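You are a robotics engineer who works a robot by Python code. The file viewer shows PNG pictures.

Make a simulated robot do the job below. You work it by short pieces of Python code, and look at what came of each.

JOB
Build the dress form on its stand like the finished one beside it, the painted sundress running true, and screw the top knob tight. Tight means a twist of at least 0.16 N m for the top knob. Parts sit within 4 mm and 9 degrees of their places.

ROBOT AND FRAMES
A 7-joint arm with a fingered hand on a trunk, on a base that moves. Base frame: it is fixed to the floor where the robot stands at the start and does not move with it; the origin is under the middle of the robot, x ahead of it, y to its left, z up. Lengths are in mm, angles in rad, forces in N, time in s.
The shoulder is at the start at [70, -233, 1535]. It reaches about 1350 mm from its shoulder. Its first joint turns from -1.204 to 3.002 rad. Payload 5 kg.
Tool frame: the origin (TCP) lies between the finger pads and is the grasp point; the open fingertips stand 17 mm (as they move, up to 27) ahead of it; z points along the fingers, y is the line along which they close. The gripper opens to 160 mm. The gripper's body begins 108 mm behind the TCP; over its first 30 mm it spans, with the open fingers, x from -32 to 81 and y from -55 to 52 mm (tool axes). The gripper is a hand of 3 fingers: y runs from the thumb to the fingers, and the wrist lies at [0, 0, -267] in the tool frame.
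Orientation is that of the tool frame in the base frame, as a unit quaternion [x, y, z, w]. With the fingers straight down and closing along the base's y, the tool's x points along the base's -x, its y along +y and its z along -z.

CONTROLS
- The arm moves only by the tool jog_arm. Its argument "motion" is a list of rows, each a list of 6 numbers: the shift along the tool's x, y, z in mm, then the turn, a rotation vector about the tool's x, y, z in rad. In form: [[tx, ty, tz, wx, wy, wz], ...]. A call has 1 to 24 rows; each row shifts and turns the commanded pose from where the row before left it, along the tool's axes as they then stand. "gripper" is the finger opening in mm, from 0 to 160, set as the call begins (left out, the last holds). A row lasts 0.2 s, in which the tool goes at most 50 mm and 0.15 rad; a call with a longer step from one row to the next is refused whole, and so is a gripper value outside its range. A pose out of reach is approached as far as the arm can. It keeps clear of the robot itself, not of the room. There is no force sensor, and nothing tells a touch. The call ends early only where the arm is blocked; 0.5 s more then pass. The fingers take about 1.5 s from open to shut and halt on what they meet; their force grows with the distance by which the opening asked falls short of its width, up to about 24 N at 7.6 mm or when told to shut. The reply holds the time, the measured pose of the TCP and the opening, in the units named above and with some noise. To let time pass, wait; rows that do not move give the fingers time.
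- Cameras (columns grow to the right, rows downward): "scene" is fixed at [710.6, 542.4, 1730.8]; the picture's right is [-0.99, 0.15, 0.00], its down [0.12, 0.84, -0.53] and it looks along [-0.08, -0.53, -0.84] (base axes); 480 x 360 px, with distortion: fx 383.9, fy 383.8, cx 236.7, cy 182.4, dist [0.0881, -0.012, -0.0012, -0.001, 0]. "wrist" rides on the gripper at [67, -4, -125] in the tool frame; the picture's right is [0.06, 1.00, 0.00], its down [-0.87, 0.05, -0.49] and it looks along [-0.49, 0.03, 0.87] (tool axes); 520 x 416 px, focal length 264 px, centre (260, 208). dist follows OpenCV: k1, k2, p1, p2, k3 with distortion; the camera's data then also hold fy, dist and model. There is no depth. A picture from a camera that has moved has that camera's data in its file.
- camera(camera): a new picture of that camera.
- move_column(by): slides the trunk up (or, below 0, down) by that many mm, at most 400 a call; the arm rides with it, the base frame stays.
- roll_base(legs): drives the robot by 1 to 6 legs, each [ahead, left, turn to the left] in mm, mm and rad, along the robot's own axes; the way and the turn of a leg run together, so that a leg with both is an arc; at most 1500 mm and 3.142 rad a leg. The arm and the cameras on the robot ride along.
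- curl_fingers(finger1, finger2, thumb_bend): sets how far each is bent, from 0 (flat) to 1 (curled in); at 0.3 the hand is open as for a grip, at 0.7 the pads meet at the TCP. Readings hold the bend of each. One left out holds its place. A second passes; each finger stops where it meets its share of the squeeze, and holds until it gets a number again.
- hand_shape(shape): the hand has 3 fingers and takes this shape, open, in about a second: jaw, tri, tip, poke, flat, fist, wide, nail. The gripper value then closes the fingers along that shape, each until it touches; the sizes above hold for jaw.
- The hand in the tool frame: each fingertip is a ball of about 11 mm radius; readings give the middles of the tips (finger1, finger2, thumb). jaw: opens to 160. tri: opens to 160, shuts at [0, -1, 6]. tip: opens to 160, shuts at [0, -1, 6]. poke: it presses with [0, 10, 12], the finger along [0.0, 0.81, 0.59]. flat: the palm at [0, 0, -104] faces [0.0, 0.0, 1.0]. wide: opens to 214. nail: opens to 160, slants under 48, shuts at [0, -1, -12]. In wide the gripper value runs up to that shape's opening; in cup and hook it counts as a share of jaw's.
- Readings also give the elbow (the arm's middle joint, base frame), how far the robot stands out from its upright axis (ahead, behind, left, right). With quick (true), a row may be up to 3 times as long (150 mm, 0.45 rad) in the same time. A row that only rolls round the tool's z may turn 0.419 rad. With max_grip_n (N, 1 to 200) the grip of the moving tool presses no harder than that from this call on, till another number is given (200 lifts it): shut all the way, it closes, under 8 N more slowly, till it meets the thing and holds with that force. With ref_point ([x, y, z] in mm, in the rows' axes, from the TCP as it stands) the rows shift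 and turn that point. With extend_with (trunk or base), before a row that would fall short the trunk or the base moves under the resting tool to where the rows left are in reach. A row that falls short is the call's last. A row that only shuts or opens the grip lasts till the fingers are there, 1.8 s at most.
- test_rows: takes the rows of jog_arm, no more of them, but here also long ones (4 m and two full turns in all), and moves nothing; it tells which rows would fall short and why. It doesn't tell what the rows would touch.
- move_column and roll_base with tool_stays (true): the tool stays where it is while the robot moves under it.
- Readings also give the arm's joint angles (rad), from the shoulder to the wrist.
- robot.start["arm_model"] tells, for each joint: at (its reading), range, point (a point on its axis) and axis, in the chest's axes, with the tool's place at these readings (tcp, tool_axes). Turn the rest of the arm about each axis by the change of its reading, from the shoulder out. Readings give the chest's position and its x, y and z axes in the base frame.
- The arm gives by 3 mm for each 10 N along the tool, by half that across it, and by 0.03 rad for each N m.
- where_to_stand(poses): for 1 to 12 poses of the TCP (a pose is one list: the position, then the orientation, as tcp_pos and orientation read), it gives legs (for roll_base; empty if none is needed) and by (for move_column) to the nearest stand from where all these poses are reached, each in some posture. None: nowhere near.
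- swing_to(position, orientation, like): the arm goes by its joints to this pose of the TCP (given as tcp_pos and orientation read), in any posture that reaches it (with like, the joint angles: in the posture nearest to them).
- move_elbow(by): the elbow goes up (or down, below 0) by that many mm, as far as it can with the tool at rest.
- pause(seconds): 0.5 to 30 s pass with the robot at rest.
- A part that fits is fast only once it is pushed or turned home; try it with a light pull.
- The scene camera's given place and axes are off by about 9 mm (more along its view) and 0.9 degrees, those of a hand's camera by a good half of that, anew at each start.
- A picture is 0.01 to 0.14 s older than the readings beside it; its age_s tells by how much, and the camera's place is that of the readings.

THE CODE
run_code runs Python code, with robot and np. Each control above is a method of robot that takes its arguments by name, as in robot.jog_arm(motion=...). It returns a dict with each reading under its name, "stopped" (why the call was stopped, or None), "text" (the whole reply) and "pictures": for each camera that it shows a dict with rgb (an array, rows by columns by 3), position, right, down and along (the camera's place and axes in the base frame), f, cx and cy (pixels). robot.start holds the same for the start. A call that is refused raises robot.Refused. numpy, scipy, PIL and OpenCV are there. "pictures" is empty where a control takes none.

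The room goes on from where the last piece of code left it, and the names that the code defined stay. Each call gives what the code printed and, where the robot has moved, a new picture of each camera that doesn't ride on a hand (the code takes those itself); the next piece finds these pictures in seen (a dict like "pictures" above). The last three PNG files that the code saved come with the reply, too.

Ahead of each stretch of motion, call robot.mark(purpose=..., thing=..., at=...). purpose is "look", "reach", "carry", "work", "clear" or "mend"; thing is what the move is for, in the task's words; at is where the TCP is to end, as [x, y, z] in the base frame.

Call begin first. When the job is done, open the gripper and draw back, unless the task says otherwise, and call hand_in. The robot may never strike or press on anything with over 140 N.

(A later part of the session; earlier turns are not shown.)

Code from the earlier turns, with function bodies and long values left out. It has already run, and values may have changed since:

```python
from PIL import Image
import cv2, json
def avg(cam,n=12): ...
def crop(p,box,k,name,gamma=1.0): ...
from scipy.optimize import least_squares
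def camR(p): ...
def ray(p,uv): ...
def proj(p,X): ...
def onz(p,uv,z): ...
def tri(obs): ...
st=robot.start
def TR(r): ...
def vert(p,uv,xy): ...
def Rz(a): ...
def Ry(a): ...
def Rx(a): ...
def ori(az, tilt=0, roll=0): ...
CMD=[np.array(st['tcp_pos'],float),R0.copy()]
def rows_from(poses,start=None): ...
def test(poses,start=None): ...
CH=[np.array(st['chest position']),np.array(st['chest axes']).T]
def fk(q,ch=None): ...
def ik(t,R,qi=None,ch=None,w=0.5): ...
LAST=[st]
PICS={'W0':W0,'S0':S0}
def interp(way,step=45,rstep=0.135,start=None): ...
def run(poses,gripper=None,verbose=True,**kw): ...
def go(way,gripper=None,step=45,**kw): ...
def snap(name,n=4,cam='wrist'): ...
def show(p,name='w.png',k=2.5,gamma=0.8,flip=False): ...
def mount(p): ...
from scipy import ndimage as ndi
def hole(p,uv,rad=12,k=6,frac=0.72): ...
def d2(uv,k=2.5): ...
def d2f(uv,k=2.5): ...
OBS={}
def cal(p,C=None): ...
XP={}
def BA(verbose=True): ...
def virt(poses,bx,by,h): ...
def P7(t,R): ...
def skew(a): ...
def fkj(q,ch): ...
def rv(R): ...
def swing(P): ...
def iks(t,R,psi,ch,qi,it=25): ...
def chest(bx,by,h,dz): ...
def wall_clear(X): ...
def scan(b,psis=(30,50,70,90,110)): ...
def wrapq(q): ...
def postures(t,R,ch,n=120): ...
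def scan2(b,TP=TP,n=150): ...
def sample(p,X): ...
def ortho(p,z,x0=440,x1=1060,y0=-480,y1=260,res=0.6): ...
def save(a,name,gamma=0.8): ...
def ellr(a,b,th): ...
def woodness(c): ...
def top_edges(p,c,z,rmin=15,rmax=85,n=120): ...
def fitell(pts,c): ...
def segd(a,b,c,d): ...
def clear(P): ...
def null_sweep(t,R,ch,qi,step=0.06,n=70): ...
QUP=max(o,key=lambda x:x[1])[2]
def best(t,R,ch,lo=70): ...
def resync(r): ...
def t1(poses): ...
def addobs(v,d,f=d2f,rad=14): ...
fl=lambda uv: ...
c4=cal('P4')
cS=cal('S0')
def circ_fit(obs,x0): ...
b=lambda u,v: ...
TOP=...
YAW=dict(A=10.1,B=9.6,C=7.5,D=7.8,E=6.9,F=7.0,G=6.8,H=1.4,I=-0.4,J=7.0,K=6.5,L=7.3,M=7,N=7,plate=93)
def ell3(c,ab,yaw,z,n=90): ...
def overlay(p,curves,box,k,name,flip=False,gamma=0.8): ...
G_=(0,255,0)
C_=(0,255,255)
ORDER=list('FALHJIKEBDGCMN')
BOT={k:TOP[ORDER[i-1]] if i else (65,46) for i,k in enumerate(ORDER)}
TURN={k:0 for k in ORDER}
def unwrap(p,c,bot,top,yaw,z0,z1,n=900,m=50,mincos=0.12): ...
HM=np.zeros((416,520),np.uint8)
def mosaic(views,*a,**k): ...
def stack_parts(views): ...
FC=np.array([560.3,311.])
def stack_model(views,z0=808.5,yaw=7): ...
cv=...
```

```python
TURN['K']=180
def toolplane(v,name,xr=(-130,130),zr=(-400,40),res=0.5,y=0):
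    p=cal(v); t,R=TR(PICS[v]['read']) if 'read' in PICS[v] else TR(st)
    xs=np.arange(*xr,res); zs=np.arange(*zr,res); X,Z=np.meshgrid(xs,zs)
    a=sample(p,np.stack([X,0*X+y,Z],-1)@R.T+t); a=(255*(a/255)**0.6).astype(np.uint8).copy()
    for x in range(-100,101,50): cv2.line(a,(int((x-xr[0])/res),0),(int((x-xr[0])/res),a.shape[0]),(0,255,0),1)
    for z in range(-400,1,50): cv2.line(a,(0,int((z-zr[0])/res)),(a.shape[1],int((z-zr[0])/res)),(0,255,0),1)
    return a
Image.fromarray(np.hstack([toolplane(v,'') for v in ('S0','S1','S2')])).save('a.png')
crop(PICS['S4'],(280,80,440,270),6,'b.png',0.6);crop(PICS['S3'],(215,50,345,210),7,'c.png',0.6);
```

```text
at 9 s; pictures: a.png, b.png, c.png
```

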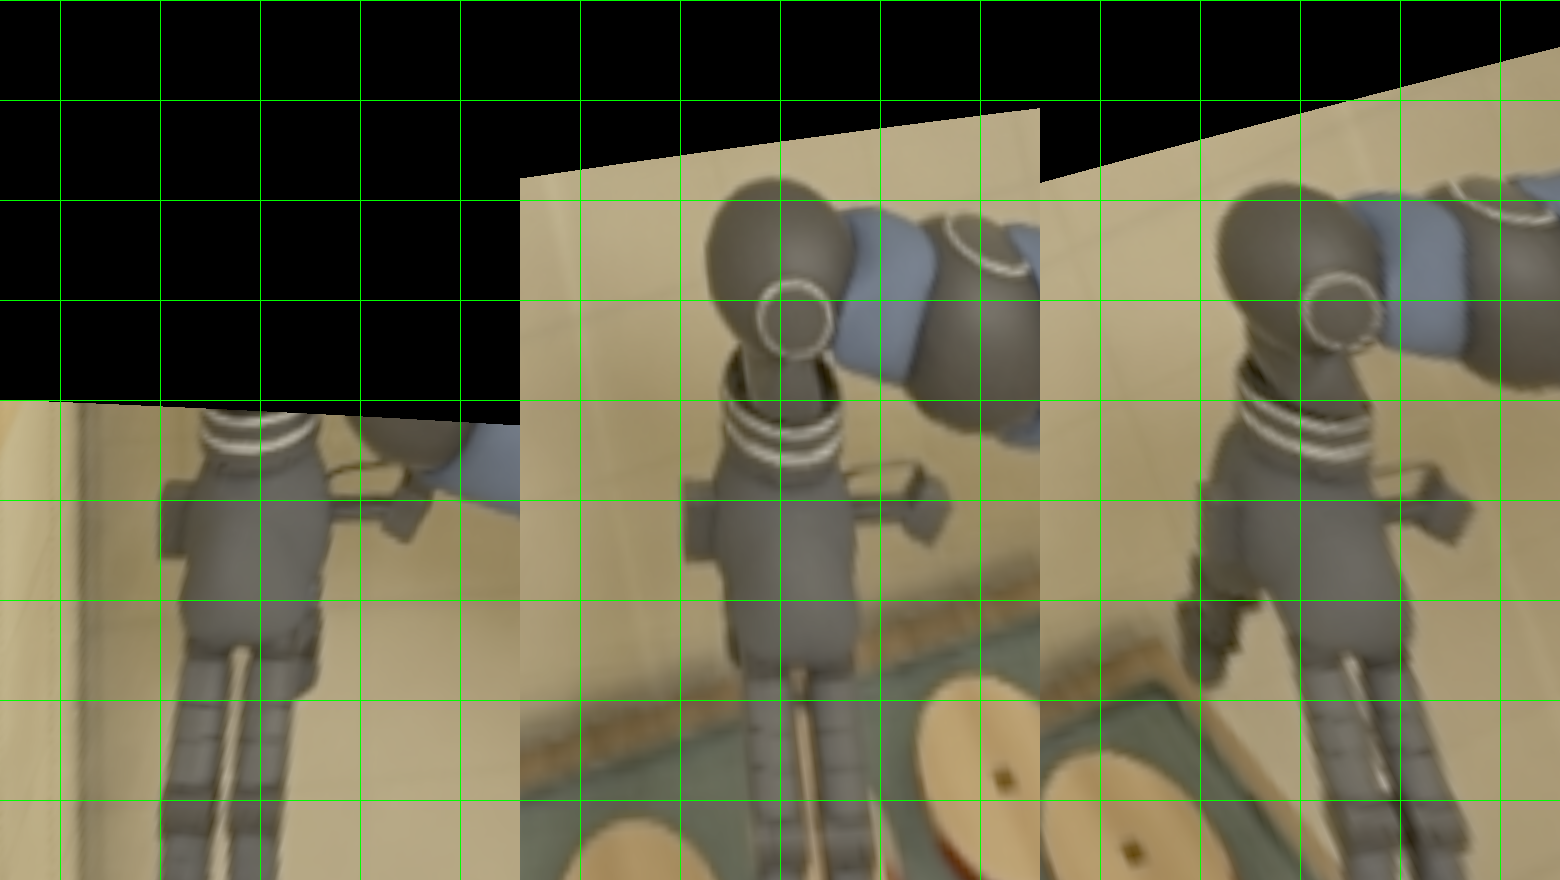

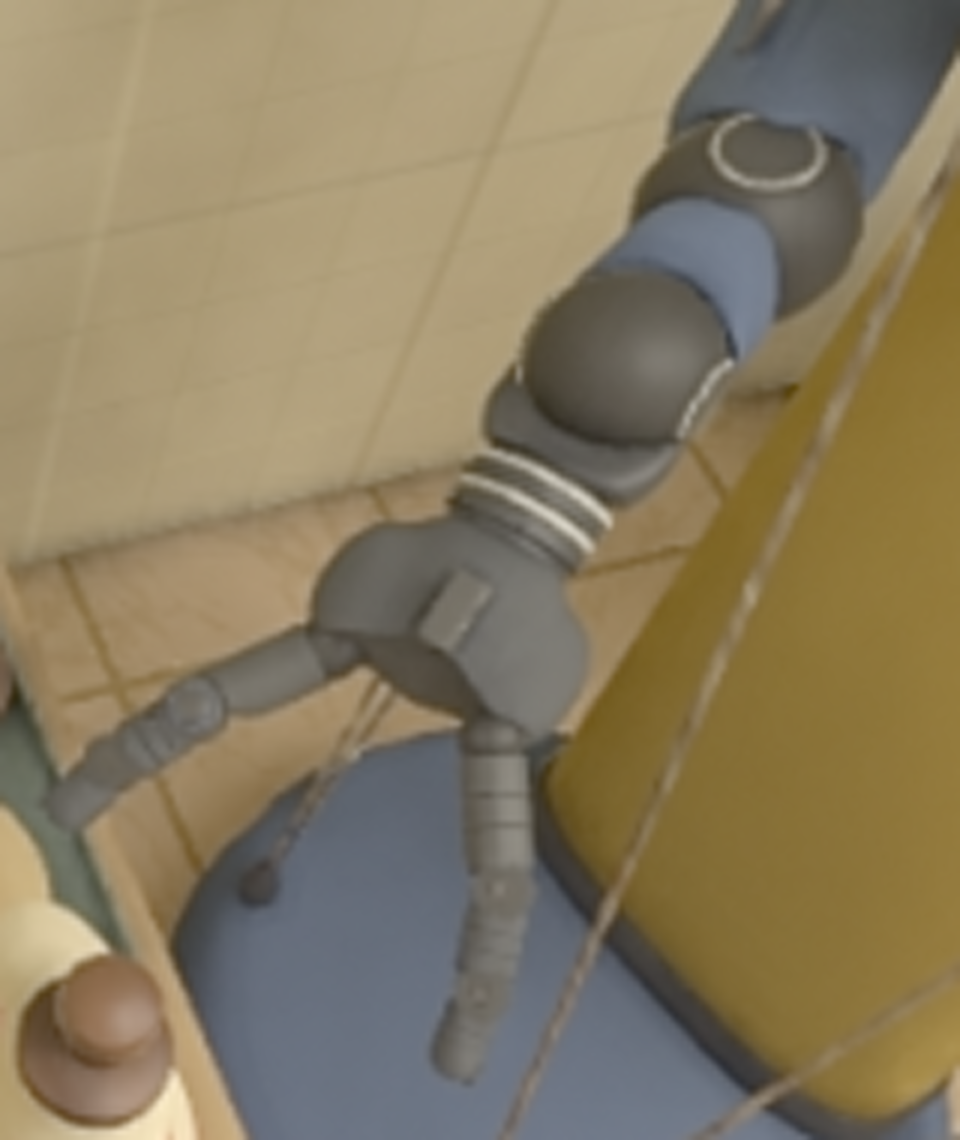

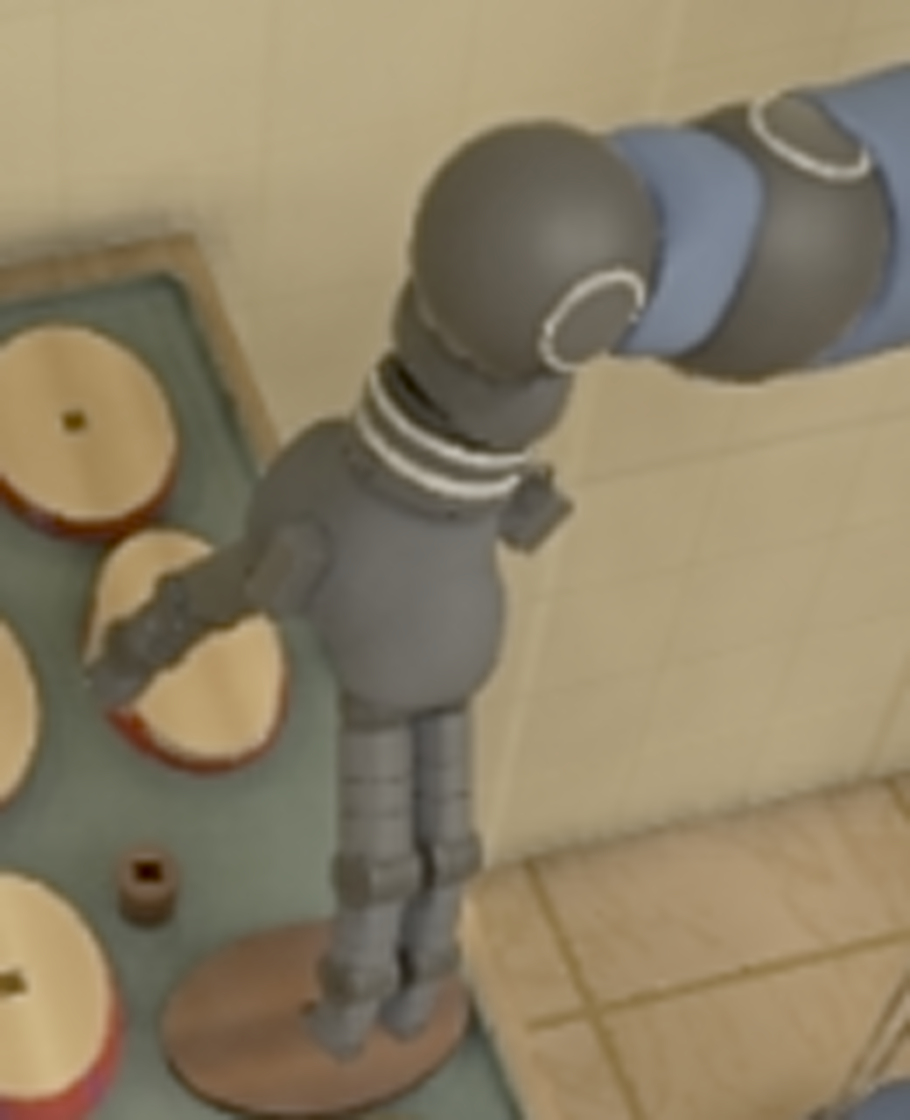

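```python
ZM=724.1
PART={k:dict(c=XP[k][:2].copy(),bot=BOT[k],top=TOP[k],yaw=YAW[k],h=20) for k in ORDER}
PART['plate']=dict(c=XP['plate'][:2].copy(),bot=(68,47),top=(68,47),yaw=93,h=10)
for k in('sp1','sp2'): PART[k]=dict(c=XP[k][:2].copy(),bot=(13,13),top=(13,13),yaw=0,h=26)
PART['cap']=dict(c=XP['cap'][:2].copy(),bot=(24,24),top=(22,22),yaw=0,h=12)
PART['knob']=dict(c=tri([(cal('S0'),d2((463,805),3)),(cal('P3'),d2f((585,383))),(cal('P4'),d2f((1134,738)))])[0],bot=(10,10),top=(16,16),yaw=0,h=34)
print(PART['knob']['c']); PART['knob']['c']=PART['knob']['c'][:2]
PART['ptr']=dict(c=XP['ptr'][:2]+[2,-32],bot=(48,12),top=(48,12),yaw=5,h=8)
from scipy.spatial import cKDTree
def cloud(P):
    pts=[]
    for s in np.linspace(0,1,11):
        ab=np.array(P['bot'])*(1-s)+np.array(P['top'])*s; pts.append(ell3(P['c'],ab,P['yaw'],ZM+s*P['h'],300))
    for f in np.arange(0.05,1,0.05): pts.append(ell3(P['c'],np.array(P['top'])*f,P['yaw'],ZM+P['h'],150))
    return np.vstack(pts)
SEQ=['sp1','ptr','sp2','plate']+ORDER+['cap','knob']
def finger_pts(x,y): return np.array([[x,y,6-s] for s in (0,4,8,14,20,26)],float)
def grip_plan(k,al,th,o,others,lift=1.0):
    P=PART[k]; R=ori(al,th); tr=cKDTree(cloud(P)); 
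    zc=ZM+11+lift+15*np.sin(np.radians(abs(th)))
    a=np.array([np.cos(np.radians(al)),np.sin(np.radians(al)),0])
    mid=np.r_[P['c'],zc]-o*a; t=mid-6*R[:,2]
    ys=[];ang=[]
    for x,sg in((15,1),(-15,1),(0,-1)):
        yy=np.arange(100,5,-0.5); d=np.array([tr.query(finger_pts(x,sg*y)@R.T+t)[0].min() for y in yy]); j=np.argmax(d<=11); y=yy[j]; ys.append(sg*y)
        F=finger_pts(x,sg*y)@R.T+t; dd,ii=tr.query(F); n=F[dd.argmin()]-tr.data[ii[dd.argmin()]]; ang.append(np.degrees(np.arccos(abs(n@R[:,1])/np.linalg.norm(n))))
    yf=max(ys[:2]); yc=(yf+ys[2])/2; w=yf-ys[2]-22
    t=t+R[:,1]*yc; cl=[]
    for x,sg in((15,1),(-15,1),(0,-1)): cl.append(others.query(finger_pts(x,sg*(w/2+11))@R.T+t)[0].min()-11 if others else 99)
    return dict(t=t,R=R,w=w,ang=np.array(ang),cl=np.array(cl),dy=ys[0]-ys[1],yc=yc)
def others_for(k): return cKDTree(np.vstack([cloud(PART[j]) for j in SEQ[SEQ.index(k)+1:]]))
for k in 'FALHJIKEBD':
    ot=others_for(k); print(k,'turn',TURN[k])
    for al in range(20,150,12):
        g=grip_plan(k,al-TURN[k],20,13,ot); print('   rod az',al,'w %.0f'%g['w'],'ang',g['ang'].round(),'clear',g['cl'].round(),'dy',g['dy'])
```

```text
[853.58 155.66 747.45]
F turn 180
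   rod az 20 w 140 ang [40. 14. 10.] clear [28.  8.  9.] dy -14.0
   rod az 32 w 134 ang [44. 17.  5.] clear [25. 23. 17.] dy -16.0
   rod az 44 w 126 ang [42. 19.  7.] clear [11. 39. 30.] dy -15.5
   rod az 56 w 118 ang [37. 18.  5.] clear [ 2. 29. 39.] dy -14.0
   rod az 68 w 110 ang [30. 16.  5.] clear [ 0. 20. 28.] dy -11.5
   rod az 80 w 104 ang [21. 15.  6.] clear [ 4. 14. 20.] dy -8.0
   rod az 92 w 100 ang [20. 12. 10.] clear [11. 11. 15.] dy -5.5
   rod az 104 w 100 ang [13. 13.  9.] clear [21. 11. 12.] dy -2.5
   rod az 116 w 101 ang [11. 16. 22.] clear [31. 14. 13.] dy 0.5
   rod az 128 w 106 ang [ 9. 17. 26.] clear [40. 19. 16.] dy 2.0
   rod az 140 w 114 ang [ 9. 19. 30.] clear [27. 29. 22.] dy 3.0
A turn 180
   rod az 20 w 144 ang [36. 13. 11.] clear [143. 120.  15.] dy -12.0
   rod az 32 w 140 ang [37. 16.  5.] clear [151. 130.  21.] dy -14.5
   rod az 44 w 132 ang [39. 20.  5.] clear [154. 137.  32.] dy -14.5
   rod az 56 w 122 ang [37. 21.  8.] clear [139. 142.  45.] dy -13.0
   rod az 68 w 115 ang [27. 15.  5.] clear [124. 142.  33.] dy -11.0
   rod az 80 w 108 ang [20. 15.  6.] clear [108. 129.  25.] dy -8.0
   rod az 92 w 104 ang [20. 13.  8.] clear [ 92. 117.  21.] dy -5.5
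   rod az 104 w 103 ang [12. 12.  7.] clear [ 77. 105.  19.] dy -3.0
   rod az 116 w 103 ang [ 8. 16. 14.] clear [63. 92. 20.] dy 0.0
   rod az 128 w 108 ang [11. 17. 19.] clear [49. 79. 24.] dy 1.5
   rod az 140 w 115 ang [ 8. 20. 26.] clear [36. 65. 30.] dy 3.0
L turn 180
   rod az 20 w 139 ang [39. 13.  7.] clear [61. 44. 60.] dy -11.0
   rod az 32 w 134 ang [37. 16.  6.] clear [63. 58. 44.] dy -13.0
   rod az 44 w 126 ang [35. 17.  8.] clear [43. 68. 29.] dy -13.0
   rod az 56 w 117 ang [32. 17. 10.] clear [25. 53. 17.] dy -11.5
   rod az 68 w 109 ang [28. 15.  6.] clear [ 9. 39.  8.] dy -9.0
   rod az 80 w 104 ang [21. 14.  6.] clear [ 0. 27. -0.] dy -6.0
   rod az 92 w 100 ang [20. 12.  7.] clear [ 1. 17. -6.] dy -3.5
   rod az 104 w 99 ang [15. 13. 12.] clear [10. 11. -9.] dy -1.0
   rod az 116 w 102 ang [14. 17. 19.] clear [20.  7. -8.] dy 1.5
   rod az 128 w 107 ang [12. 18. 22.] clear [31.  8. -3.] dy 3.0
   rod az 140 w 114 ang [12. 20. 29.] clear [45. 17.  4.] dy 4.0
H turn 180
   rod az 20 w 128 ang [41. 15. 17.] clear [121.  95.  36.] dy -11.5
   rod az 32 w 122 ang [40. 20. 17.] clear [130. 106.  48.] dy -13.0
   rod az 44 w 114 ang [39. 18. 17.] clear [136. 114.  61.] dy -11.5
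   rod az 56 w 105 ang [31. 20.  7.] clear [120. 121.  62.] dy -9.5
   rod az 68 w 99 ang [24. 15.  6.] clear [105. 126.  50.] dy -7.0
   rod az 80 w 94 ang [23. 13.  7.] clear [ 90. 116.  40.] dy -4.0
   rod az 92 w 92 ang [16. 12. 12.] clear [ 76. 105.  31.] dy -1.5
   rod az 104 w 93 ang [13. 12. 12.] clear [64. 94. 24.] dy 1.0
   rod az 116 w 98 ang [13. 15. 18.] clear [52. 82. 20.] dy 3.5
   rod az 128 w 104 ang [14. 19. 20.] clear [41. 69. 18.] dy 4.5
   rod az 140 w 110 ang [13. 24. 30.] clear [31. 55. 19.] dy 5.0
J turn 0
   rod az 20 w 115 ang [46. 24. 30.] clear [67. 46. 59.] dy -9.5
   rod az 32 w 110 ang [44. 27. 17.] clear [77. 59. 45.] dy -11.5
   rod az 44 w 104 ang [43. 28. 17.] clear [86. 72. 32.] dy -11.5
   rod az 56 w 96 ang [37. 18. 18.] clear [98. 84. 21.] dy -10.0
   rod az 68 w 90 ang [32. 16. 17.] clear [95. 95. 12.] dy -7.5
   rod az 80 w 85 ang [25. 15. 17.] clear [ 85. 104.   6.] dy -5.0
   rod az 92 w 82 ang [23. 13. 19.] clear [ 79. 105.   3.] dy -2.0
   rod az 104 w 82 ang [25. 12. 19.] clear [76. 97.  3.] dy 0.5
   rod az 116 w 85 ang [24. 14. 22.] clear [73. 88.  5.] dy 3.0
   rod az 128 w 90 ang [24. 19. 26.] clear [74. 80.  9.] dy 4.5
   rod az 140 w 96 ang [24. 20. 31.] clear [75. 74. 16.] dy 5.5
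I turn 0
   rod az 20 w 100 ang [47. 15. 18.] clear [56. 66. 18.] dy -12.5
   rod az 32 w 95 ang [42. 18. 17.] clear [65. 65. 17.] dy -13.0
   rod az 44 w 89 ang [38. 20. 17.] clear [77. 69. 22.] dy -11.5
   rod az 56 w 84 ang [36. 16. 17.] clear [90. 75. 30.] dy -10.0
   rod az 68 w 78 ang [30. 14. 17.] clear [98. 83. 38.] dy -7.5
   rod az 80 w 75 ang [23. 13.  7.] clear [85. 92. 47.] dy -4.5
   rod az 92 w 73 ang [23. 12. 10.] clear [73. 96. 57.] dy -2.0
   rod az 104 w 74 ang [16. 13. 15.] clear [61. 88. 67.] dy 0.5
   rod az 116 w 78 ang [18. 17. 18.] clear [50. 79. 78.] dy 2.5
   rod az 128 w 82 ang [17. 19. 25.] clear [39. 69. 89.] dy 3.0
   rod az 140 w 87 ang [25. 22. 31.] clear [ 28.  58. 101.] dy 3.5
K turn 180
   rod az 20 w 104 ang [44. 13. 13.] clear [ 86. 116. 128.] dy -14.0
   rod az 32 w 101 ang [44. 16.  8.] clear [ 75. 104. 140.] dy -15.5
   rod az 44 w 96 ang [41. 17.  5.] clear [ 67.  94. 150.] dy -15.0
   rod az 56 w 90 ang [36. 16.  5.] clear [ 63.  86. 159.] dy -13.5
   rod az 68 w 85 ang [32. 16.  5.] clear [ 63.  80. 165.] dy -11.0
   rod az 80 w 81 ang [28. 13.  8.] clear [ 65.  76. 168.] dy -9.0
   rod az 92 w 78 ang [23. 12.  9.] clear [ 70.  74. 171.] dy -6.0
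   rod az 104 w 78 ang [20. 12. 10.] clear [ 77.  74. 172.] dy -4.0
   rod az 116 w 78 ang [16. 16. 19.] clear [ 85.  75. 173.] dy -2.0
   rod az 128 w 80 ang [17. 16. 21.] clear [ 95.  79. 172.] dy -0.5
   rod az 140 w 85 ang [20. 20. 24.] clear [105.  85. 170.] dy -0.5
E turn 0
   rod az 20 w 114 ang [40. 13. 11.] clear [125. 128.  -6.] dy -13.5
   rod az 32 w 110 ang [40. 15.  8.] clear [115. 122.   1.] dy -15.0
   rod az 44 w 106 ang [38. 16.  6.] clear [102. 114.  11.] dy -14.5
   rod az 56 w 100 ang [35. 15.  5.] clear [ 89. 104.  23.] dy -13.5
   rod az 68 w 95 ang [33. 15.  6.] clear [75. 94. 35.] dy -11.0
   rod az 80 w 90 ang [28. 13.  8.] clear [60. 83. 47.] dy -8.5
   rod az 92 w 88 ang [24. 12.  8.] clear [47. 73. 58.] dy -6.5
   rod az 104 w 87 ang [22. 13. 16.] clear [34. 62. 68.] dy -4.0
   rod az 116 w 88 ang [18. 14. 23.] clear [21. 51. 79.] dy -2.0
   rod az 128 w 90 ang [13. 17. 23.] clear [10. 40. 90.] dy -1.0
   rod az 140 w 95 ang [15. 16. 25.] clear [ -0.  28. 101.] dy -0.5
B turn 0
   rod az 20 w 122 ang [36. 12. 11.] clear [51. 80. 77.] dy -11.5
   rod az 32 w 120 ang [36. 15. 10.] clear [35. 65. 91.] dy -12.5
   rod az 44 w 116 ang [36. 15.  7.] clear [ 22.  52. 102.] dy -13.0
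   rod az 56 w 110 ang [35. 16.  5.] clear [ 13.  40. 112.] dy -12.0
   rod az 68 w 106 ang [30. 13.  5.] clear [  7.  31. 119.] dy -10.5
   rod az 80 w 102 ang [30. 13.  6.] clear [  6.  23. 124.] dy -8.5
   rod az 92 w 98 ang [21. 13.  9.] clear [  9.  18. 128.] dy -6.0
   rod az 104 w 98 ang [21. 12.  9.] clear [ 14.  16. 130.] dy -4.5
   rod az 116 w 98 ang [17. 12. 16.] clear [ 22.  17. 131.] dy -2.5
   rod az 128 w 100 ang [17. 14. 21.] clear [ 32.  20. 131.] dy -1.5
   rod az 140 w 104 ang [17. 18. 28.] clear [ 44.  27. 129.] dy -0.5
D turn 0
   rod az 20 w 126 ang [35. 14.  9.] clear [11. -5. 69.] dy -12.0
   rod az 32 w 122 ang [37. 17.  5.] clear [28.  5. 54.] dy -13.0
   rod az 44 w 116 ang [36. 19.  5.] clear [45. 19. 40.] dy -12.5
   rod az 56 w 109 ang [35. 18.  6.] clear [61. 33. 28.] dy -11.0
   rod az 68 w 102 ang [29. 17.  7.] clear [75. 46. 19.] dy -9.0
   rod az 80 w 98 ang [25. 13.  6.] clear [87. 59. 13.] dy -6.0
   rod az 92 w 94 ang [22. 12. 11.] clear [98. 71.  9.] dy -4.0
   rod az 104 w 93 ang [15. 13. 15.] clear [107.  82.   8.] dy -1.5
   rod az 116 w 94 ang [ 9. 14. 19.] clear [110.  93.  10.] dy 0.0
   rod az 128 w 98 ang [ 9. 15. 21.] clear [105. 105.  13.] dy 1.5
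   rod az 140 w 104 ang [ 9. 21. 24.] clear [ 96. 113.  20.] dy 1.5
at 9 s; pictures: none, as the robot has not moved
```

```python
obs=[[('W0',d2((648,578))),('P1',d2((695,851))),('P2',d2f((752,147)))],
[('W0',d2((437,586))),('P1',d2((505,852))),('P2',d2f((878,149)))],
[('W0',d2((867,567))),('P1',d2((883,849))),('P2',d2f((623,145)))],
[('W0',d2((649,480))),('P1',d2((690,689))),('P2',d2f((738,280)))]]
for o in obs: print(tri([(cal(v),u) for v,u in o]))
def wallview(v,d,ang=6.5,res=0.8):
    a=np.radians(ang); n=np.array([np.cos(a),np.sin(a),0]); u=np.array([-np.sin(a),np.cos(a),0])
    S,Z=np.meshgrid(np.arange(900,-60,-res),np.arange(960,700,-res))
    return sample(cal(v),np.array([1042,-466,0])+d*n+S[...,None]*u+Z[...,None]*np.array([0,0,1]))
save(np.vstack([wallview(v,12) for v in('W0','P1','P2','P3')]),'a.png')
```

```text
(array([1014.36, -257.24,  881.08]), [40.459497166197565, 72.37712219370773, 35.20680865815364])
(array([1034.58, -359.09,  878.85]), [35.34487689517784, 67.35699427452118, 35.385499271395986])
(array([ 997.78, -158.53,  880.71]), [39.33262990359164, 69.51235093110908, 33.03858312843044])
(array([1016.83, -257.36,  775.08]), [40.0431851152844, 72.60930771535116, 35.758808151431346])
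at 9 s; pictures: a.png
```

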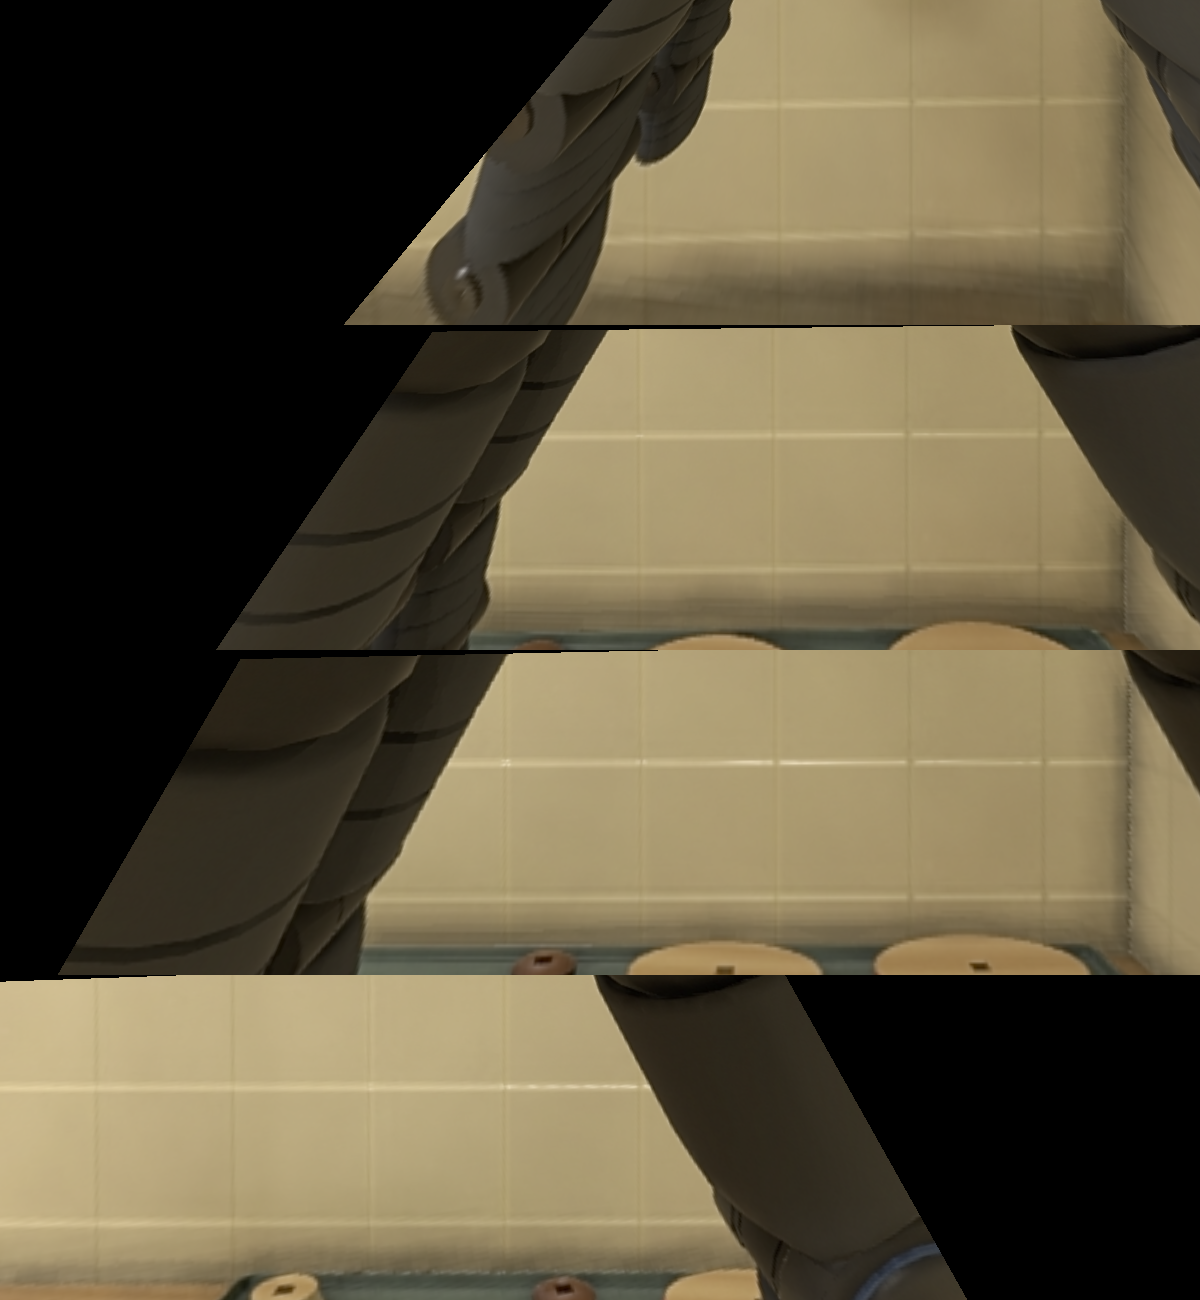

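```python
obs=[[('W0',d2((648,578))),('P1',d2((505,852))),('P2',d2f((752,147)))],
[('W0',d2((867,567))),('P1',d2((695,851))),('P2',d2f((623,145)))],
[('P1',d2((883,849))),('P2',d2f((489,143)))],
[('W0',d2((649,480))),('P1',d2((537,690))),('P2',d2f((738,280)))],
[('W0',d2((437,586))),('P2',d2f((878,149)))]]
for o in obs:
    X,e=tri([(cal(v),u) for v,u in o]); print(X,np.round(e,1),wall_clear(X))
# direction of the wall from the horizontal joint
for v,us in (('P2',[(300,143),(960,150)]),('P3',[(330,127),(1000,196)]),('P1',[(290,853),(1010,848)])):
    X=onz(cal(v),[(d2f if v!='P1' else d2)(u) for u in us],869.5); print(v,X.ravel(),np.degrees(np.arctan2(-(X[0,0]-X[1,0]),X[0,1]-X[1,1])),wall_clear(X)[1])
```

```text
[1041.61 -293.55  869.54] [0.6 1.6 1.1] (array([171.45]), array([-18.53]))
[1026.93 -185.86  869.99] [0.7 3.3 2.7] (array([280.1]), array([-15.76]))
[1010.26  -80.63  871.06] [2. 2.] (array([386.52]), array([-10.74]))
[1042.26 -293.05  758.57] [1.1 2.8 1.8] (array([171.88]), array([-19.23]))
[1054.27 -400.03  868.39] [0. 0.] (array([64.22]), array([-19.44]))
P2 [ 987.12   60.97  869.5  1056.86 -468.13  869.5 ] 7.509900620007783 [ -3.27 -14.54]
P3 [ 947.86  452.81  869.5  1016.47  -76.74  869.5 ] 7.3822305215407376 [ -7.25 -17.33]
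P1 [1061.68 -422.94  869.5  1006.77   -6.89  869.5 ] -172.48089929698185 [-24.29 -15.36]
at 9 s; pictures: none, as the robot has not moved
```

```python
def wall_clear(X):
    X=np.atleast_2d(X); a=np.radians(7.5)
    return (X[:,:2]-[1060,-470])@np.array([-np.sin(a),np.cos(a)]), -(X[:,:2]-[1041.6,-293.5])@np.array([np.cos(a),np.sin(a)])
FORM=np.array([560,310.]); ROD=np.array([815.5,324.])
TP={'rodD':((*ROD,1125),ori(7,0)),'rh':((*ROD,1140),ori(108,20)),'rl':((*ROD,820),ori(108,20)),'sph':((*ROD,1140),ori(52,26)),'spl':((*ROD,760),ori(52,26))}
for k in 'FALHJIKEB': TP[k]=((*PART[k]['c'],737),ori(108-TURN[k],20))
for k in ['D','C','G','plate','ptr']: TP[k]=((*PART[k]['c'],737),ori(-83,0))
TP['N']=((*PART['N']['c'],737),ori(7,10)); TP['cap']=((*PART['cap']['c'],737),ori(7,10))
print(' '*22,' '.join('%5s'%k for k in TP))
for b in [(bx,by,h,dz) for bx,by in ((30,200),(30,280),(70,240),(-20,260)) for h in (10,22,35) for dz in (0,-100)]:
    ch=chest(*b); r=[best(t,R,ch) for t,R in TP.values()]
    print('%22s'%(b,),' '.join('%5.2f'%min(x[5],min(clear(x[3]))/150) if x else '   --' for x in r))
```

```text
rodD    rh    rl   sph   spl     F     A     L     H     J     I     K     E     B     D     C     G plate   ptr     N   cap
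      (30, 200, 10, 0)  0.40  0.42  0.16  0.58  0.33  0.32  0.34  0.34  0.29  0.32  0.42  0.14  0.35  0.09  0.16  0.20  0.18  0.41  0.33  0.36  0.31
   (30, 200, 10, -100)  0.39  0.45  0.16  0.55  0.33  0.23  0.21  0.30  0.23  0.19  0.31  0.16  0.26  0.09  0.01  0.04  0.02  0.28  0.33  0.26  0.20
      (30, 200, 22, 0)  0.37  0.30  0.16  0.49  0.33  0.41  0.34  0.34  0.23  0.30  0.42  0.13  0.35  0.09  0.21  0.21  0.21  0.42  0.32  0.33  0.31
   (30, 200, 22, -100)  0.33  0.30  0.16  0.45  0.33  0.24  0.21  0.30  0.23  0.18  0.28  0.13  0.21  0.09 -0.00  0.09  0.07  0.32  0.32  0.26  0.20
      (30, 200, 35, 0)  0.31  0.32  0.16  0.38  0.33  0.47  0.34  0.31  0.22  0.46  0.51  0.11  0.47  0.09  0.31  0.23  0.23  0.46  0.32  0.32  0.31
   (30, 200, 35, -100)  0.26  0.31  0.10  0.34  0.33  0.44  0.24  0.30  0.22  0.39  0.39  0.10  0.42  0.09  0.40  0.38  0.37  0.28  0.31  0.24  0.21
      (30, 280, 10, 0)  0.35  0.37  0.16  0.54  0.33  0.44  0.34  0.31  0.36  0.45  0.60  0.11  0.63  0.09  0.32  0.37  0.32  0.50  0.31  0.35  0.31
   (30, 280, 10, -100)  0.38  0.39  0.16  0.50  0.33  0.37  0.30  0.30  0.23  0.35  0.53  0.14  0.44  0.09  0.23  0.23  0.21  0.37  0.31  0.25  0.20
      (30, 280, 22, 0)  0.35  0.31  0.16  0.43  0.33  0.54  0.34  0.31  0.31  0.51  0.62  0.16  0.63  0.06  0.15  0.51  0.38  0.53  0.31  0.33  0.31
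   (30, 280, 22, -100)  0.31  0.33  0.16  0.39  0.33  0.42  0.25  0.31  0.23  0.35  0.53  0.13  0.46  0.09  0.35  0.37  0.34  0.35  0.31  0.25  0.19
      (30, 280, 35, 0)  0.28  0.30  0.16  0.33  0.33  0.74  0.34  0.34  0.31  0.72  0.77  0.10  0.74 -0.11  0.41  0.27  0.66  0.50  0.32  0.31  0.31
   (30, 280, 35, -100)  0.22  0.32  0.14  0.29  0.33  0.60  0.34  0.31  0.23  0.65  0.01  0.16  0.90  0.09  0.44  0.35  0.54  0.31  0.33  0.27  0.24
      (70, 240, 10, 0)  0.37  0.38  0.16  0.49  0.33  0.33  0.34  0.34  0.25  0.32  0.46  0.12  0.39  0.09  0.26  0.22  0.23  0.35  0.32  0.33  0.31
   (70, 240, 10, -100)  0.36  0.41  0.16  0.45  0.33  0.28  0.20  0.28  0.22  0.22  0.32  0.13  0.28  0.09  0.10  0.10  0.11  0.27  0.32  0.26  0.20
      (70, 240, 22, 0)  0.36  0.32  0.16  0.37  0.33  0.42  0.34  0.34  0.22  0.34  0.49  0.14  0.38  0.09  0.06  0.26  0.33  0.45  0.33  0.31  0.31
   (70, 240, 22, -100)  0.35  0.30  0.16  0.33  0.33  0.28  0.21  0.29  0.23  0.24  0.31  0.12  0.30  0.09  0.07  0.05  0.04  0.28  0.32  0.25  0.21
      (70, 240, 35, 0)  0.30  0.30  0.16  0.27  0.33  0.68  0.34  0.34  0.22  0.68  0.56  0.10  0.58  0.06  0.52  0.33  0.51  0.43  0.32  0.30  0.31
   (70, 240, 35, -100)  0.26  0.31  0.13  0.22  0.33  0.51  0.34  0.29  0.22  0.55  0.62  0.14  0.58  0.07  0.61  0.51  0.44  0.26  0.33  0.26  0.19
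     (-20, 260, 10, 0)  0.38  0.41  0.16  0.61  0.33  0.54  0.34  0.34  0.36  0.48  0.66  0.14  0.61  0.09  0.31  0.48  0.31  0.51  0.32  0.40  0.31
  (-20, 260, 10, -100)  0.35  0.43  0.16  0.56  0.33  0.41  0.34  0.32  0.22  0.41  0.54  0.16  0.53  0.07  0.16  0.27  0.17  0.40  0.31  0.24  0.22
     (-20, 260, 22, 0)  0.34  0.31  0.16  0.55  0.33  0.58  0.34  0.32  0.36  0.50  0.68  0.13  0.62  0.09  0.32  0.51  0.34  0.54  0.31  0.36  0.31
  (-20, 260, 22, -100)  0.31  0.32  0.16  0.51  0.33  0.40  0.32  0.32  0.22  0.40  0.54  0.16  0.55  0.09  0.25  0.24  0.27  0.42  0.33  0.24  0.20
     (-20, 260, 35, 0)  0.31  0.31  0.16  0.45  0.33  0.69  0.34  0.32  0.34  0.64  0.91  0.11  0.68  0.09  0.40  0.18  0.67  0.55  0.32  0.35  0.31
  (-20, 260, 35, -100)  0.24  0.32  0.10  0.41  0.33  0.63  0.31  0.33  0.23  0.73  0.61  0.16  0.59  0.09  0.62  0.34  0.58  0.37  0.31  0.25  0.20
at 9 s; pictures: none, as the robot has not moved
```

```python
def patch(p,c,R=np.eye(3),half=20,res=0.1):
    s=np.arange(-half,half+1e-6,res); U,V=np.meshgrid(-s,-s,indexing='ij')
    return sample(p,np.array(c)+U[...,None]*R[:,0]+V[...,None]*R[:,1])
def sqfit(p,c,R=np.eye(3),yaw0=None,size=12.6,srch=2.0,it=3,ch=0):
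    c=np.array(c,float); lin=np.linspace(-.33,.33,11); rr=np.arange(-srch,srch+.01,0.1)
    def edges(x):
        out=[]
        for k in range(4):
            a=x[2]+k*np.pi/2; n=np.array([np.cos(a),np.sin(a)]); t=np.array([-n[1],n[0]])
            Q=x[:2]+(x[3]/2+rr)[None,:,None]*n+(lin*x[3])[:,None,None]*t
            w=sample(p,c+Q[...,:1]*R[:,0]+Q[...,1:]*R[:,1])[...,ch]
            g=ndi.gaussian_filter1d(w,2.5,axis=1,order=1); out.append((Q,g))
        return out
    if yaw0 is None:
        ys=np.radians(np.arange(-45,45,5)); yaw0=np.degrees(ys[np.argmax([sum(g.mean(0).max() for Q,g in edges(np.array([0,0,y,size]))) for y in ys])])
    x=np.array([0,0,np.radians(yaw0),size])
    for _ in range(it):
        E=[]
        for k,(Q,g) in enumerate(edges(x)):
            for i in range(len(lin)):
                gg=np.clip(g[i]-0.6*g[i].max(),0,None)
                if gg.sum()>0: E.append((k,*((Q[i]*gg[:,None]).sum(0)/gg.sum())))
        E=np.array(E)
        f=lambda x:(E[:,1]-x[0])*np.cos(x[2]+E[:,0]*np.pi/2)+(E[:,2]-x[1])*np.sin(x[2]+E[:,0]*np.pi/2)-x[3]/2
        s=least_squares(f,x,loss='soft_l1',f_scale=0.2); x=s.x
    return c+x[0]*R[:,0]+x[1]*R[:,1],np.degrees(x[2]),x[3],np.sqrt(np.mean(s.fun**2))
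for v,k in [('P2','G'),('P2','D'),('P1','F'),('P3','K'),('P3','J'),('P2','plate'),('P3','plate'),('P2','sp1'),('P3','sp1'),('P1','sp2'),('P3','sp2'),('W0','ptr'),('W0','cap'),('P3','M'),('P3','L'),('P1','C')]:
    c,y,sz,e=sqfit(cal(v),XP[k]); print(v,k,c-XP[k],'yaw %.1f size %.2f e %.2f'%(y,sz,e))
save(np.hstack([patch(cal(v),XP[k]) for v,k in [('P2','sp1'),('P3','sp1'),('P1','sp2'),('W0','ptr')]]),'a.png',0.5)
for k in('sp1','sp2'):
    ot=others_for(k)
    for al in range(-180,180,20):
        g=grip_plan(k,al,26,0,ot); print(k,al,'w %.0f'%g['w'],'ang',g['ang'].round(),'clear',g['cl'].round(),'dy',g['dy'])
```

```text
P2 G [ 0.02 -0.19  0.  ] yaw 5.1 size 11.99 e 0.22
P2 D [ 0.01 -0.16  0.  ] yaw 8.6 size 12.32 e 0.17
P1 F [0.4  0.95 0.  ] yaw 5.9 size 12.35 e 0.10
P3 K [0.71 0.2  0.  ] yaw 6.9 size 12.44 e 0.10
P3 J [ 0.62 -0.03  0.  ] yaw 7.4 size 12.35 e 0.18
P2 plate [ 0.17 -0.47  0.  ] yaw 7.5 size 12.24 e 0.12
P3 plate [0.36 0.33 0.  ] yaw 7.1 size 12.54 e 0.12
P2 sp1 [ 0.04 -0.44  0.  ] yaw -4.6 size 12.31 e 0.19
P3 sp1 [0.2  0.02 0.  ] yaw -4.6 size 12.53 e 0.11
P1 sp2 [0.12 1.23 0.  ] yaw 7.7 size 12.20 e 0.15
P3 sp2 [ 1.22 -0.1   0.  ] yaw 10.5 size 12.46 e 0.31
W0 ptr [-0.03 -0.9   0.  ] yaw 6.9 size 11.97 e 0.26
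W0 cap [-0.35 -0.89  0.  ] yaw 20.7 size 11.86 e 0.19
P3 M [1.13 0.09 0.  ] yaw 6.5 size 12.39 e 0.25
P3 L [1.31 0.05 0.  ] yaw 7.2 size 12.15 e 0.31
P1 C [0.41 0.7  0.  ] yaw 7.3 size 12.60 e 0.14
sp1 -180 w 22 ang [35. 33.  2.] clear [20. 39. 14.] dy -1.0
sp1 -160 w 22 ang [35. 33.  2.] clear [11. 39. 11.] dy -1.0
sp1 -140 w 22 ang [35. 33.  2.] clear [ 3. 33. 11.] dy -1.0
sp1 -120 w 22 ang [35. 32.  2.] clear [-1. 27. 14.] dy -1.0
sp1 -100 w 22 ang [36. 33.  2.] clear [-2. 19. 19.] dy -1.0
sp1 -80 w 22 ang [35. 33.  2.] clear [-0. 12. 26.] dy -1.0
sp1 -60 w 22 ang [35. 33.  2.] clear [ 4.  6. 34.] dy -1.0
sp1 -40 w 22 ang [35. 33.  2.] clear [11.  2. 41.] dy -1.0
sp1 -20 w 22 ang [35. 32.  2.] clear [ 8.  2. 40.] dy -1.0
sp1 0 w 22 ang [34. 33.  2.] clear [ 7.  6. 35.] dy -1.0
sp1 20 w 22 ang [35. 33.  2.] clear [10. 12. 28.] dy -1.0
sp1 40 w 22 ang [35. 33.  2.] clear [16. 15. 20.] dy -1.0
sp1 60 w 22 ang [36. 33.  2.] clear [23. 13. 13.] dy -1.0
sp1 80 w 22 ang [35. 32.  2.] clear [32. 14.  6.] dy -1.0
sp1 100 w 22 ang [34. 33.  2.] clear [34. 18.  2.] dy -1.0
sp1 120 w 22 ang [35. 33.  2.] clear [35. 24.  1.] dy -1.0
sp1 140 w 22 ang [35. 32.  2.] clear [36. 32.  4.] dy -1.0
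sp1 160 w 22 ang [36. 33.  2.] clear [29. 40.  8.] dy -1.0
sp2 -180 w 22 ang [35. 33.  2.] clear [-3.  4. -6.] dy -1.0
sp2 -160 w 22 ang [35. 33.  2.] clear [ 4. -1. -3.] dy -1.0
sp2 -140 w 22 ang [35. 33.  2.] clear [12. -3.  3.] dy -1.0
sp2 -120 w 22 ang [35. 32.  2.] clear [12. -1. 10.] dy -1.0
sp2 -100 w 22 ang [36. 33.  2.] clear [ 3.  5. 17.] dy -1.0
sp2 -80 w 22 ang [35. 33.  2.] clear [-4. 13. 21.] dy -1.0
sp2 -60 w 22 ang [35. 33.  2.] clear [-9. 18. 13.] dy -1.0
sp2 -40 w 22 ang [35. 33.  2.] clear [-9. 11.  5.] dy -1.0
sp2 -20 w 22 ang [35. 32.  2.] clear [-6.  3. -1.] dy -1.0
sp2 0 w 22 ang [34. 33.  2.] clear [ 1. -3. -4.] dy -1.0
sp2 20 w 22 ang [35. 33.  2.] clear [ 9. -5. -3.] dy -1.0
sp2 40 w 22 ang [35. 33.  2.] clear [17. -4.  1.] dy -1.0
sp2 60 w 22 ang [36. 33.  2.] clear [22.  0.  8.] dy -1.0
sp2 80 w 22 ang [35. 32.  2.] clear [13.  8. 15.] dy -1.0
sp2 100 w 22 ang [34. 33.  2.] clear [ 4. 16. 13.] dy -1.0
sp2 120 w 22 ang [35. 33.  2.] clear [-4. 24.  5.] dy -1.0
sp2 140 w 22 ang [35. 32.  2.] clear [-7. 19. -2.] dy -1.0
sp2 160 w 22 ang [36. 33.  2.] clear [-7. 12. -6.] dy -1.0
at 9 s; pictures: a.png
```

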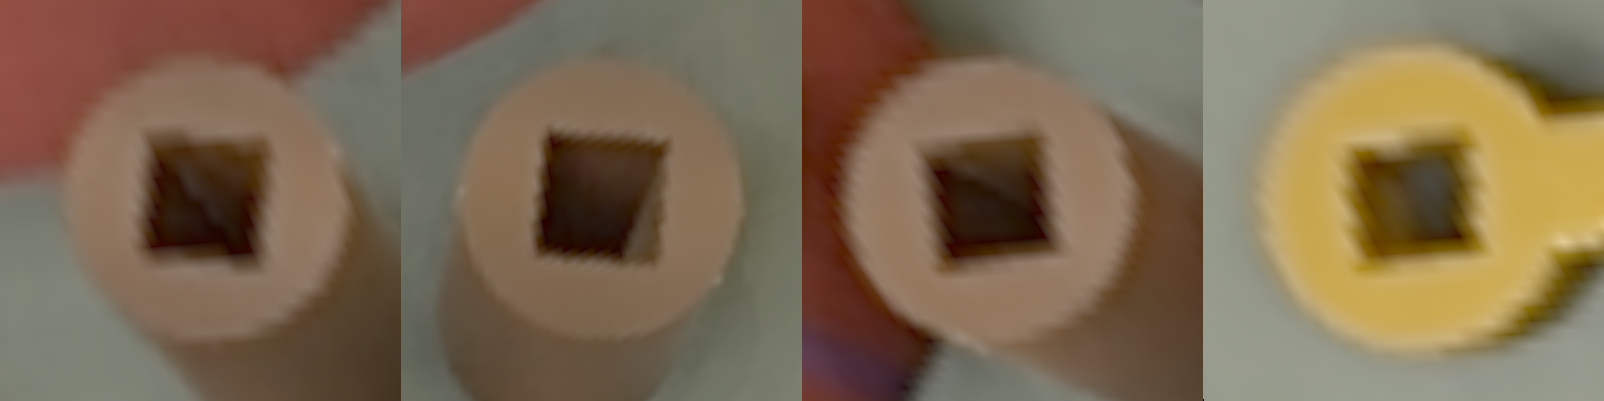

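```python
for k in('sp1','sp2'): PART[k].update(bot=(14,14),top=(14,14))
def jog_sim(q,poses,ch):
    Q=[]
    for t,R in poses:
        q,ok,P=iks(np.array(t,float),R,None,ch,q,10); Q.append(q)
    return np.array(Q)
qn=np.array(LAST[0]['joint angles'])
T0=((600,-200,1020),ori(25,25))
wq=jog_sim(qn,interp([T0]),CH); print(wq[-1],fkj(wq[-1],CH)[2][3], t1([T0]))
chn=chest(-10,260,22,0)
g=grip_plan('sp1',45,26,0,others_for('sp1')); print(g)
for up in (120,220):
  tg=g['t']+[0,0,up]
  qi=iks(tg,g['R'],125,chn,QUP,40)[0]
  for x in sorted(null_sweep(tg,g['R'],chn,qi,0.2,8),key=lambda x:x[0]): print(round(x[0]),x[2],round(x[1],2),np.round(clear(x[3])),x[3][3])
qg=best(tg,g['R'],chn)[2]
for s in np.linspace(0,1,11):
    x,R,P,J=fkj(wq[-1]*(1-s)+qg*s,chn); print(x,R[:,2],'wrist',P[5],'elbow',P[3])
```

```text
[-0.21  1.27 -0.16  2.42 -1.14 -0.75  0.55] [ 350.3  -685.63 1361.33] every row is in reach
{'t': array([ 593.29, -110.78,  748.07]), 'R': array([[-0.64, -0.71,  0.31],
       [-0.64,  0.71,  0.31],
       [-0.44,  0.  , -0.9 ]]), 'w': np.float64(24.0), 'ang': array([33.42, 31.36,  2.13]), 'cl': array([16.42, 13.2 , 18.06]), 'dy': np.float64(-1.0), 'yc': np.float64(-1.5)}
71 [ 2.51  2.47 -2.61  2.01 -1.18 -0.48 -0.72] -0.04 [167. 376. 533.] [  73.8  -355.46 1172.31]
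79 [ 2.44  2.36 -2.67  2.02 -1.05 -0.43 -0.68] -0.1 [128. 376. 533.] [  88.49 -392.89 1218.25]
88 [ 2.37  2.26 -2.72  2.03 -0.92 -0.39 -0.63] -0.15 [ 94. 376. 532.] [ 110.55 -424.37 1266.09]
125 [ 1.89  1.75 -2.76  2.06 -0.32 -0.27 -0.4 ] -0.2 [ 23. 377. 533.] [ 283.34 -473.31 1476.65]
125 [ 1.89  1.75 -2.76  2.06 -0.32 -0.27 -0.4 ] -0.2 [ 23. 377. 533.] [ 283.34 -473.31 1476.65]
131 [ 1.59  1.67 -2.55  2.06 -0.21 -0.26 -0.35] 0.01 [ 27. 375. 531.] [ 322.68 -463.99 1505.59]
133 [ 1.44  1.65 -2.42  2.06 -0.19 -0.26 -0.34] 0.14 [ 29. 375. 532.] [ 331.33 -461.33 1512.1 ]
134 [ 1.29  1.64 -2.29  2.06 -0.17 -0.26 -0.34] 0.28 [ 30. 376. 532.] [ 337.24 -459.38 1516.82]
135 [ 1.15  1.63 -2.15  2.06 -0.16 -0.26 -0.33] 0.41 [ 31. 376. 532.] [ 342.12 -457.67 1520.43]
135 [ 1.    1.63 -2.02  2.06 -0.15 -0.26 -0.33] 0.46 [ 32. 376. 533.] [ 346.24 -456.17 1523.38]
136 [ 0.86  1.63 -1.88  2.06 -0.14 -0.26 -0.32] 0.46 [ 33. 376. 533.] [ 349.89 -454.8  1525.92]
122 [ 1.36  1.81 -2.09  2.2  -0.45 -0.25 -0.29] 0.32 [ 17. 400. 543.] [ 254.04 -483.29 1540.55]
125 [ 1.2   1.8  -1.98  2.2  -0.41 -0.24 -0.28] 0.32 [ 18. 401. 544.] [ 266.39 -480.29 1556.44]
125 [ 1.2   1.8  -1.98  2.2  -0.41 -0.24 -0.28] 0.32 [ 18. 401. 544.] [ 266.39 -480.29 1556.44]
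127 [ 1.05  1.78 -1.86  2.2  -0.37 -0.24 -0.27] 0.32 [ 20. 400. 543.] [ 280.4  -476.33 1568.95]
129 [ 0.9   1.77 -1.73  2.2  -0.33 -0.24 -0.26] 0.32 [ 23. 400. 543.] [ 291.98 -472.43 1580.75]
131 [ 0.74  1.77 -1.61  2.2  -0.29 -0.24 -0.25] 0.32 [ 26. 400. 543.] [ 303.34 -468.15 1591.58]
133 [ 0.59  1.77 -1.49  2.2  -0.26 -0.23 -0.24] 0.31 [ 29. 400. 543.] [ 314.78 -463.43 1601.85]
136 [ 0.44  1.78 -1.36  2.2  -0.22 -0.23 -0.23] 0.31 [ 33. 400. 543.] [ 326.66 -458.08 1611.92]
138 [ 0.29  1.78 -1.24  2.2  -0.18 -0.23 -0.22] 0.31 [ 37. 400. 543.] [ 339.42 -451.87 1622.06]
140 [ 0.13  1.8  -1.12  2.2  -0.14 -0.23 -0.21] 0.31 [ 43. 400. 543.] [ 353.59 -444.42 1632.56]
[ 595.92   57.22 1021.3 ] [ 0.39  0.18 -0.91] wrist [ 493.09   10.14 1262.86] elbow [ 344.78 -427.49 1362.86]
[ 584.74   50.26 1003.26] [ 0.34  0.19 -0.92] wrist [ 493.75   -1.12 1248.66] elbow [ 350.33 -436.68 1399.91]
[575.61  40.58 987.3 ] [ 0.3   0.21 -0.93] wrist [ 494.21  -14.9  1235.17] elbow [ 357.79 -442.19 1437.13]
[568.82  28.19 973.64] [ 0.28  0.22 -0.93] wrist [ 494.6   -31.16 1222.85] elbow [ 367.13 -444.   1474.14]
[564.56  13.2  962.52] [ 0.26  0.24 -0.94] wrist [ 495.05  -49.79 1212.2 ] elbow [ 378.29 -442.09 1510.56]
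[562.94  -4.2  954.25] [ 0.25  0.25 -0.94] wrist [ 495.74  -70.59 1203.68] elbow [ 391.17 -436.49 1546.03]
[564.   -23.64 949.18] [ 0.25  0.26 -0.93] wrist [ 496.88  -93.23 1197.76] elbow [ 405.65 -427.24 1580.2 ]
[567.68 -44.63 947.68] [ 0.26  0.27 -0.93] wrist [ 498.69 -117.32 1194.86] elbow [ 421.55 -414.42 1612.72]
[573.88 -66.51 950.08] [ 0.27  0.28 -0.92] wrist [ 501.43 -142.32 1195.32] elbow [ 438.69 -398.12 1643.28]
[582.43 -88.45 956.66] [ 0.29  0.3  -0.91] wrist [ 505.33 -167.64 1199.41] elbow [ 456.86 -378.47 1671.58]
[ 593.07 -109.52  967.61] [ 0.31  0.31 -0.9 ] wrist [ 510.64 -192.61 1207.28] elbow [ 475.8  -355.6  1697.35]
at 9 s; pictures: scene
```

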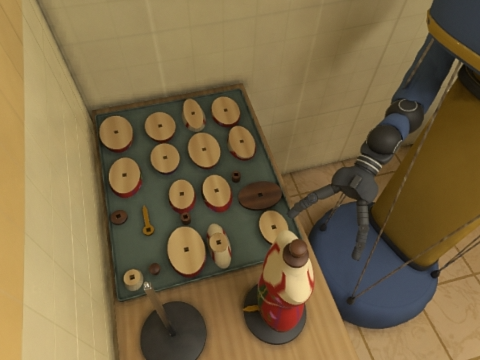

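```python
def chof(rd): return [np.array(rd['chest position']),np.array(rd['chest axes']).T]
def sim(q,ch,poses,start,W=np.ones(7),sub=2,lam=1e-4):
    q=np.array(q,float); x0,R0_,_,_=fkj(q,ch); off=x0-start[0]; Q=[]
    pp=interp([(t,R) for t,R in poses],20,0.06,start=start)
    for t,R in pp:
        for k in range(sub):
            x,Rq,P,J=fkj(q,ch); e=np.r_[(t+off-x)/1000,0.3*rv(R@Rq.T)]; J=J.copy(); J[:3]/=1000; J[3:]*=0.3
            Jw=J*W; q=q+W*(Jw.T@np.linalg.solve(Jw@Jw.T+lam*np.eye(6),e))
        Q.append(q)
    return np.array(Q)
rd={k:PICS[k]['read'] for k in('P1','P2','P3','P4')}; rd['W0']=st
for a,b in(('W0','P1'),('P1','P2'),('P3','P4')):
    Q=sim(rd[a]['joint angles'],chof(rd[a]),[PICS[b]['cmd']],TR(rd[a])); print(a,b,Q[-1],np.array(rd[b]['joint angles']),fkj(Q[-1],chof(rd[a]))[2][3],rd[b]['elbow'])
for w in [[((600,-180,980),ori(0,15))],[((572,-27,890),ori(22,20)),((600,-180,950),ori(0,15))],[((600,-170,950),ori(5,35))],[((640,-170,950),ori(5,45))]]:
    Q=sim(qn,CH,w,CMD); E=np.array([fkj(q,CH)[2][3] for q in Q]); print(Q[-1],E[-1],wall_clear(E)[0].min(),t1(w))
```

```text
W0 P1 [ 0.13  0.03 -0.05  1.91  0.09 -1.84 -1.61] [ 0.13  0.03 -0.06  1.91  0.1  -1.83 -1.6 ] [ 182.14 -247.74  983.72] [184.9, -250.1, 987.9]
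P1 P2 [-0.32  0.03 -0.03  2.26  0.11 -1.6  -1.64] [-0.32  0.03 -0.03  2.26  0.12 -1.59 -1.64] [ -72.01 -247.88  989.91] [-69.5, -250.0, 991.1]
P3 P4 [-0.7  -0.04 -0.27  2.15 -0.07 -0.46 -1.81] [-0.62  0.16 -0.46  2.15  0.16 -0.46 -1.72] [-172.33 -283.66 1082.4 ] [-93.8, -372.7, 1062.3]
[ 0.15 -0.49  0.91  2.35 -0.84 -1.94 -1.39] [ 151.65   66.26 1034.87] 211.4585734621051 every row is in reach
[-0.18 -0.14  0.42  2.32 -0.14 -1.84 -1.5 ] [  62.51 -158.14  980.43] 249.89131479706577 every row is in reach
[-0.43  0.23  0.3   2.38 -0.85 -1.3  -0.46] [  20.64 -393.97 1026.78] 144.58391673395752 every row is in reach
[-0.51  0.34  0.05  2.33  0.12 -1.1  -1.15] [  10.11 -450.06 1055.88] 156.8041779380785 every row is in reach
at 9 s; pictures: scene
```

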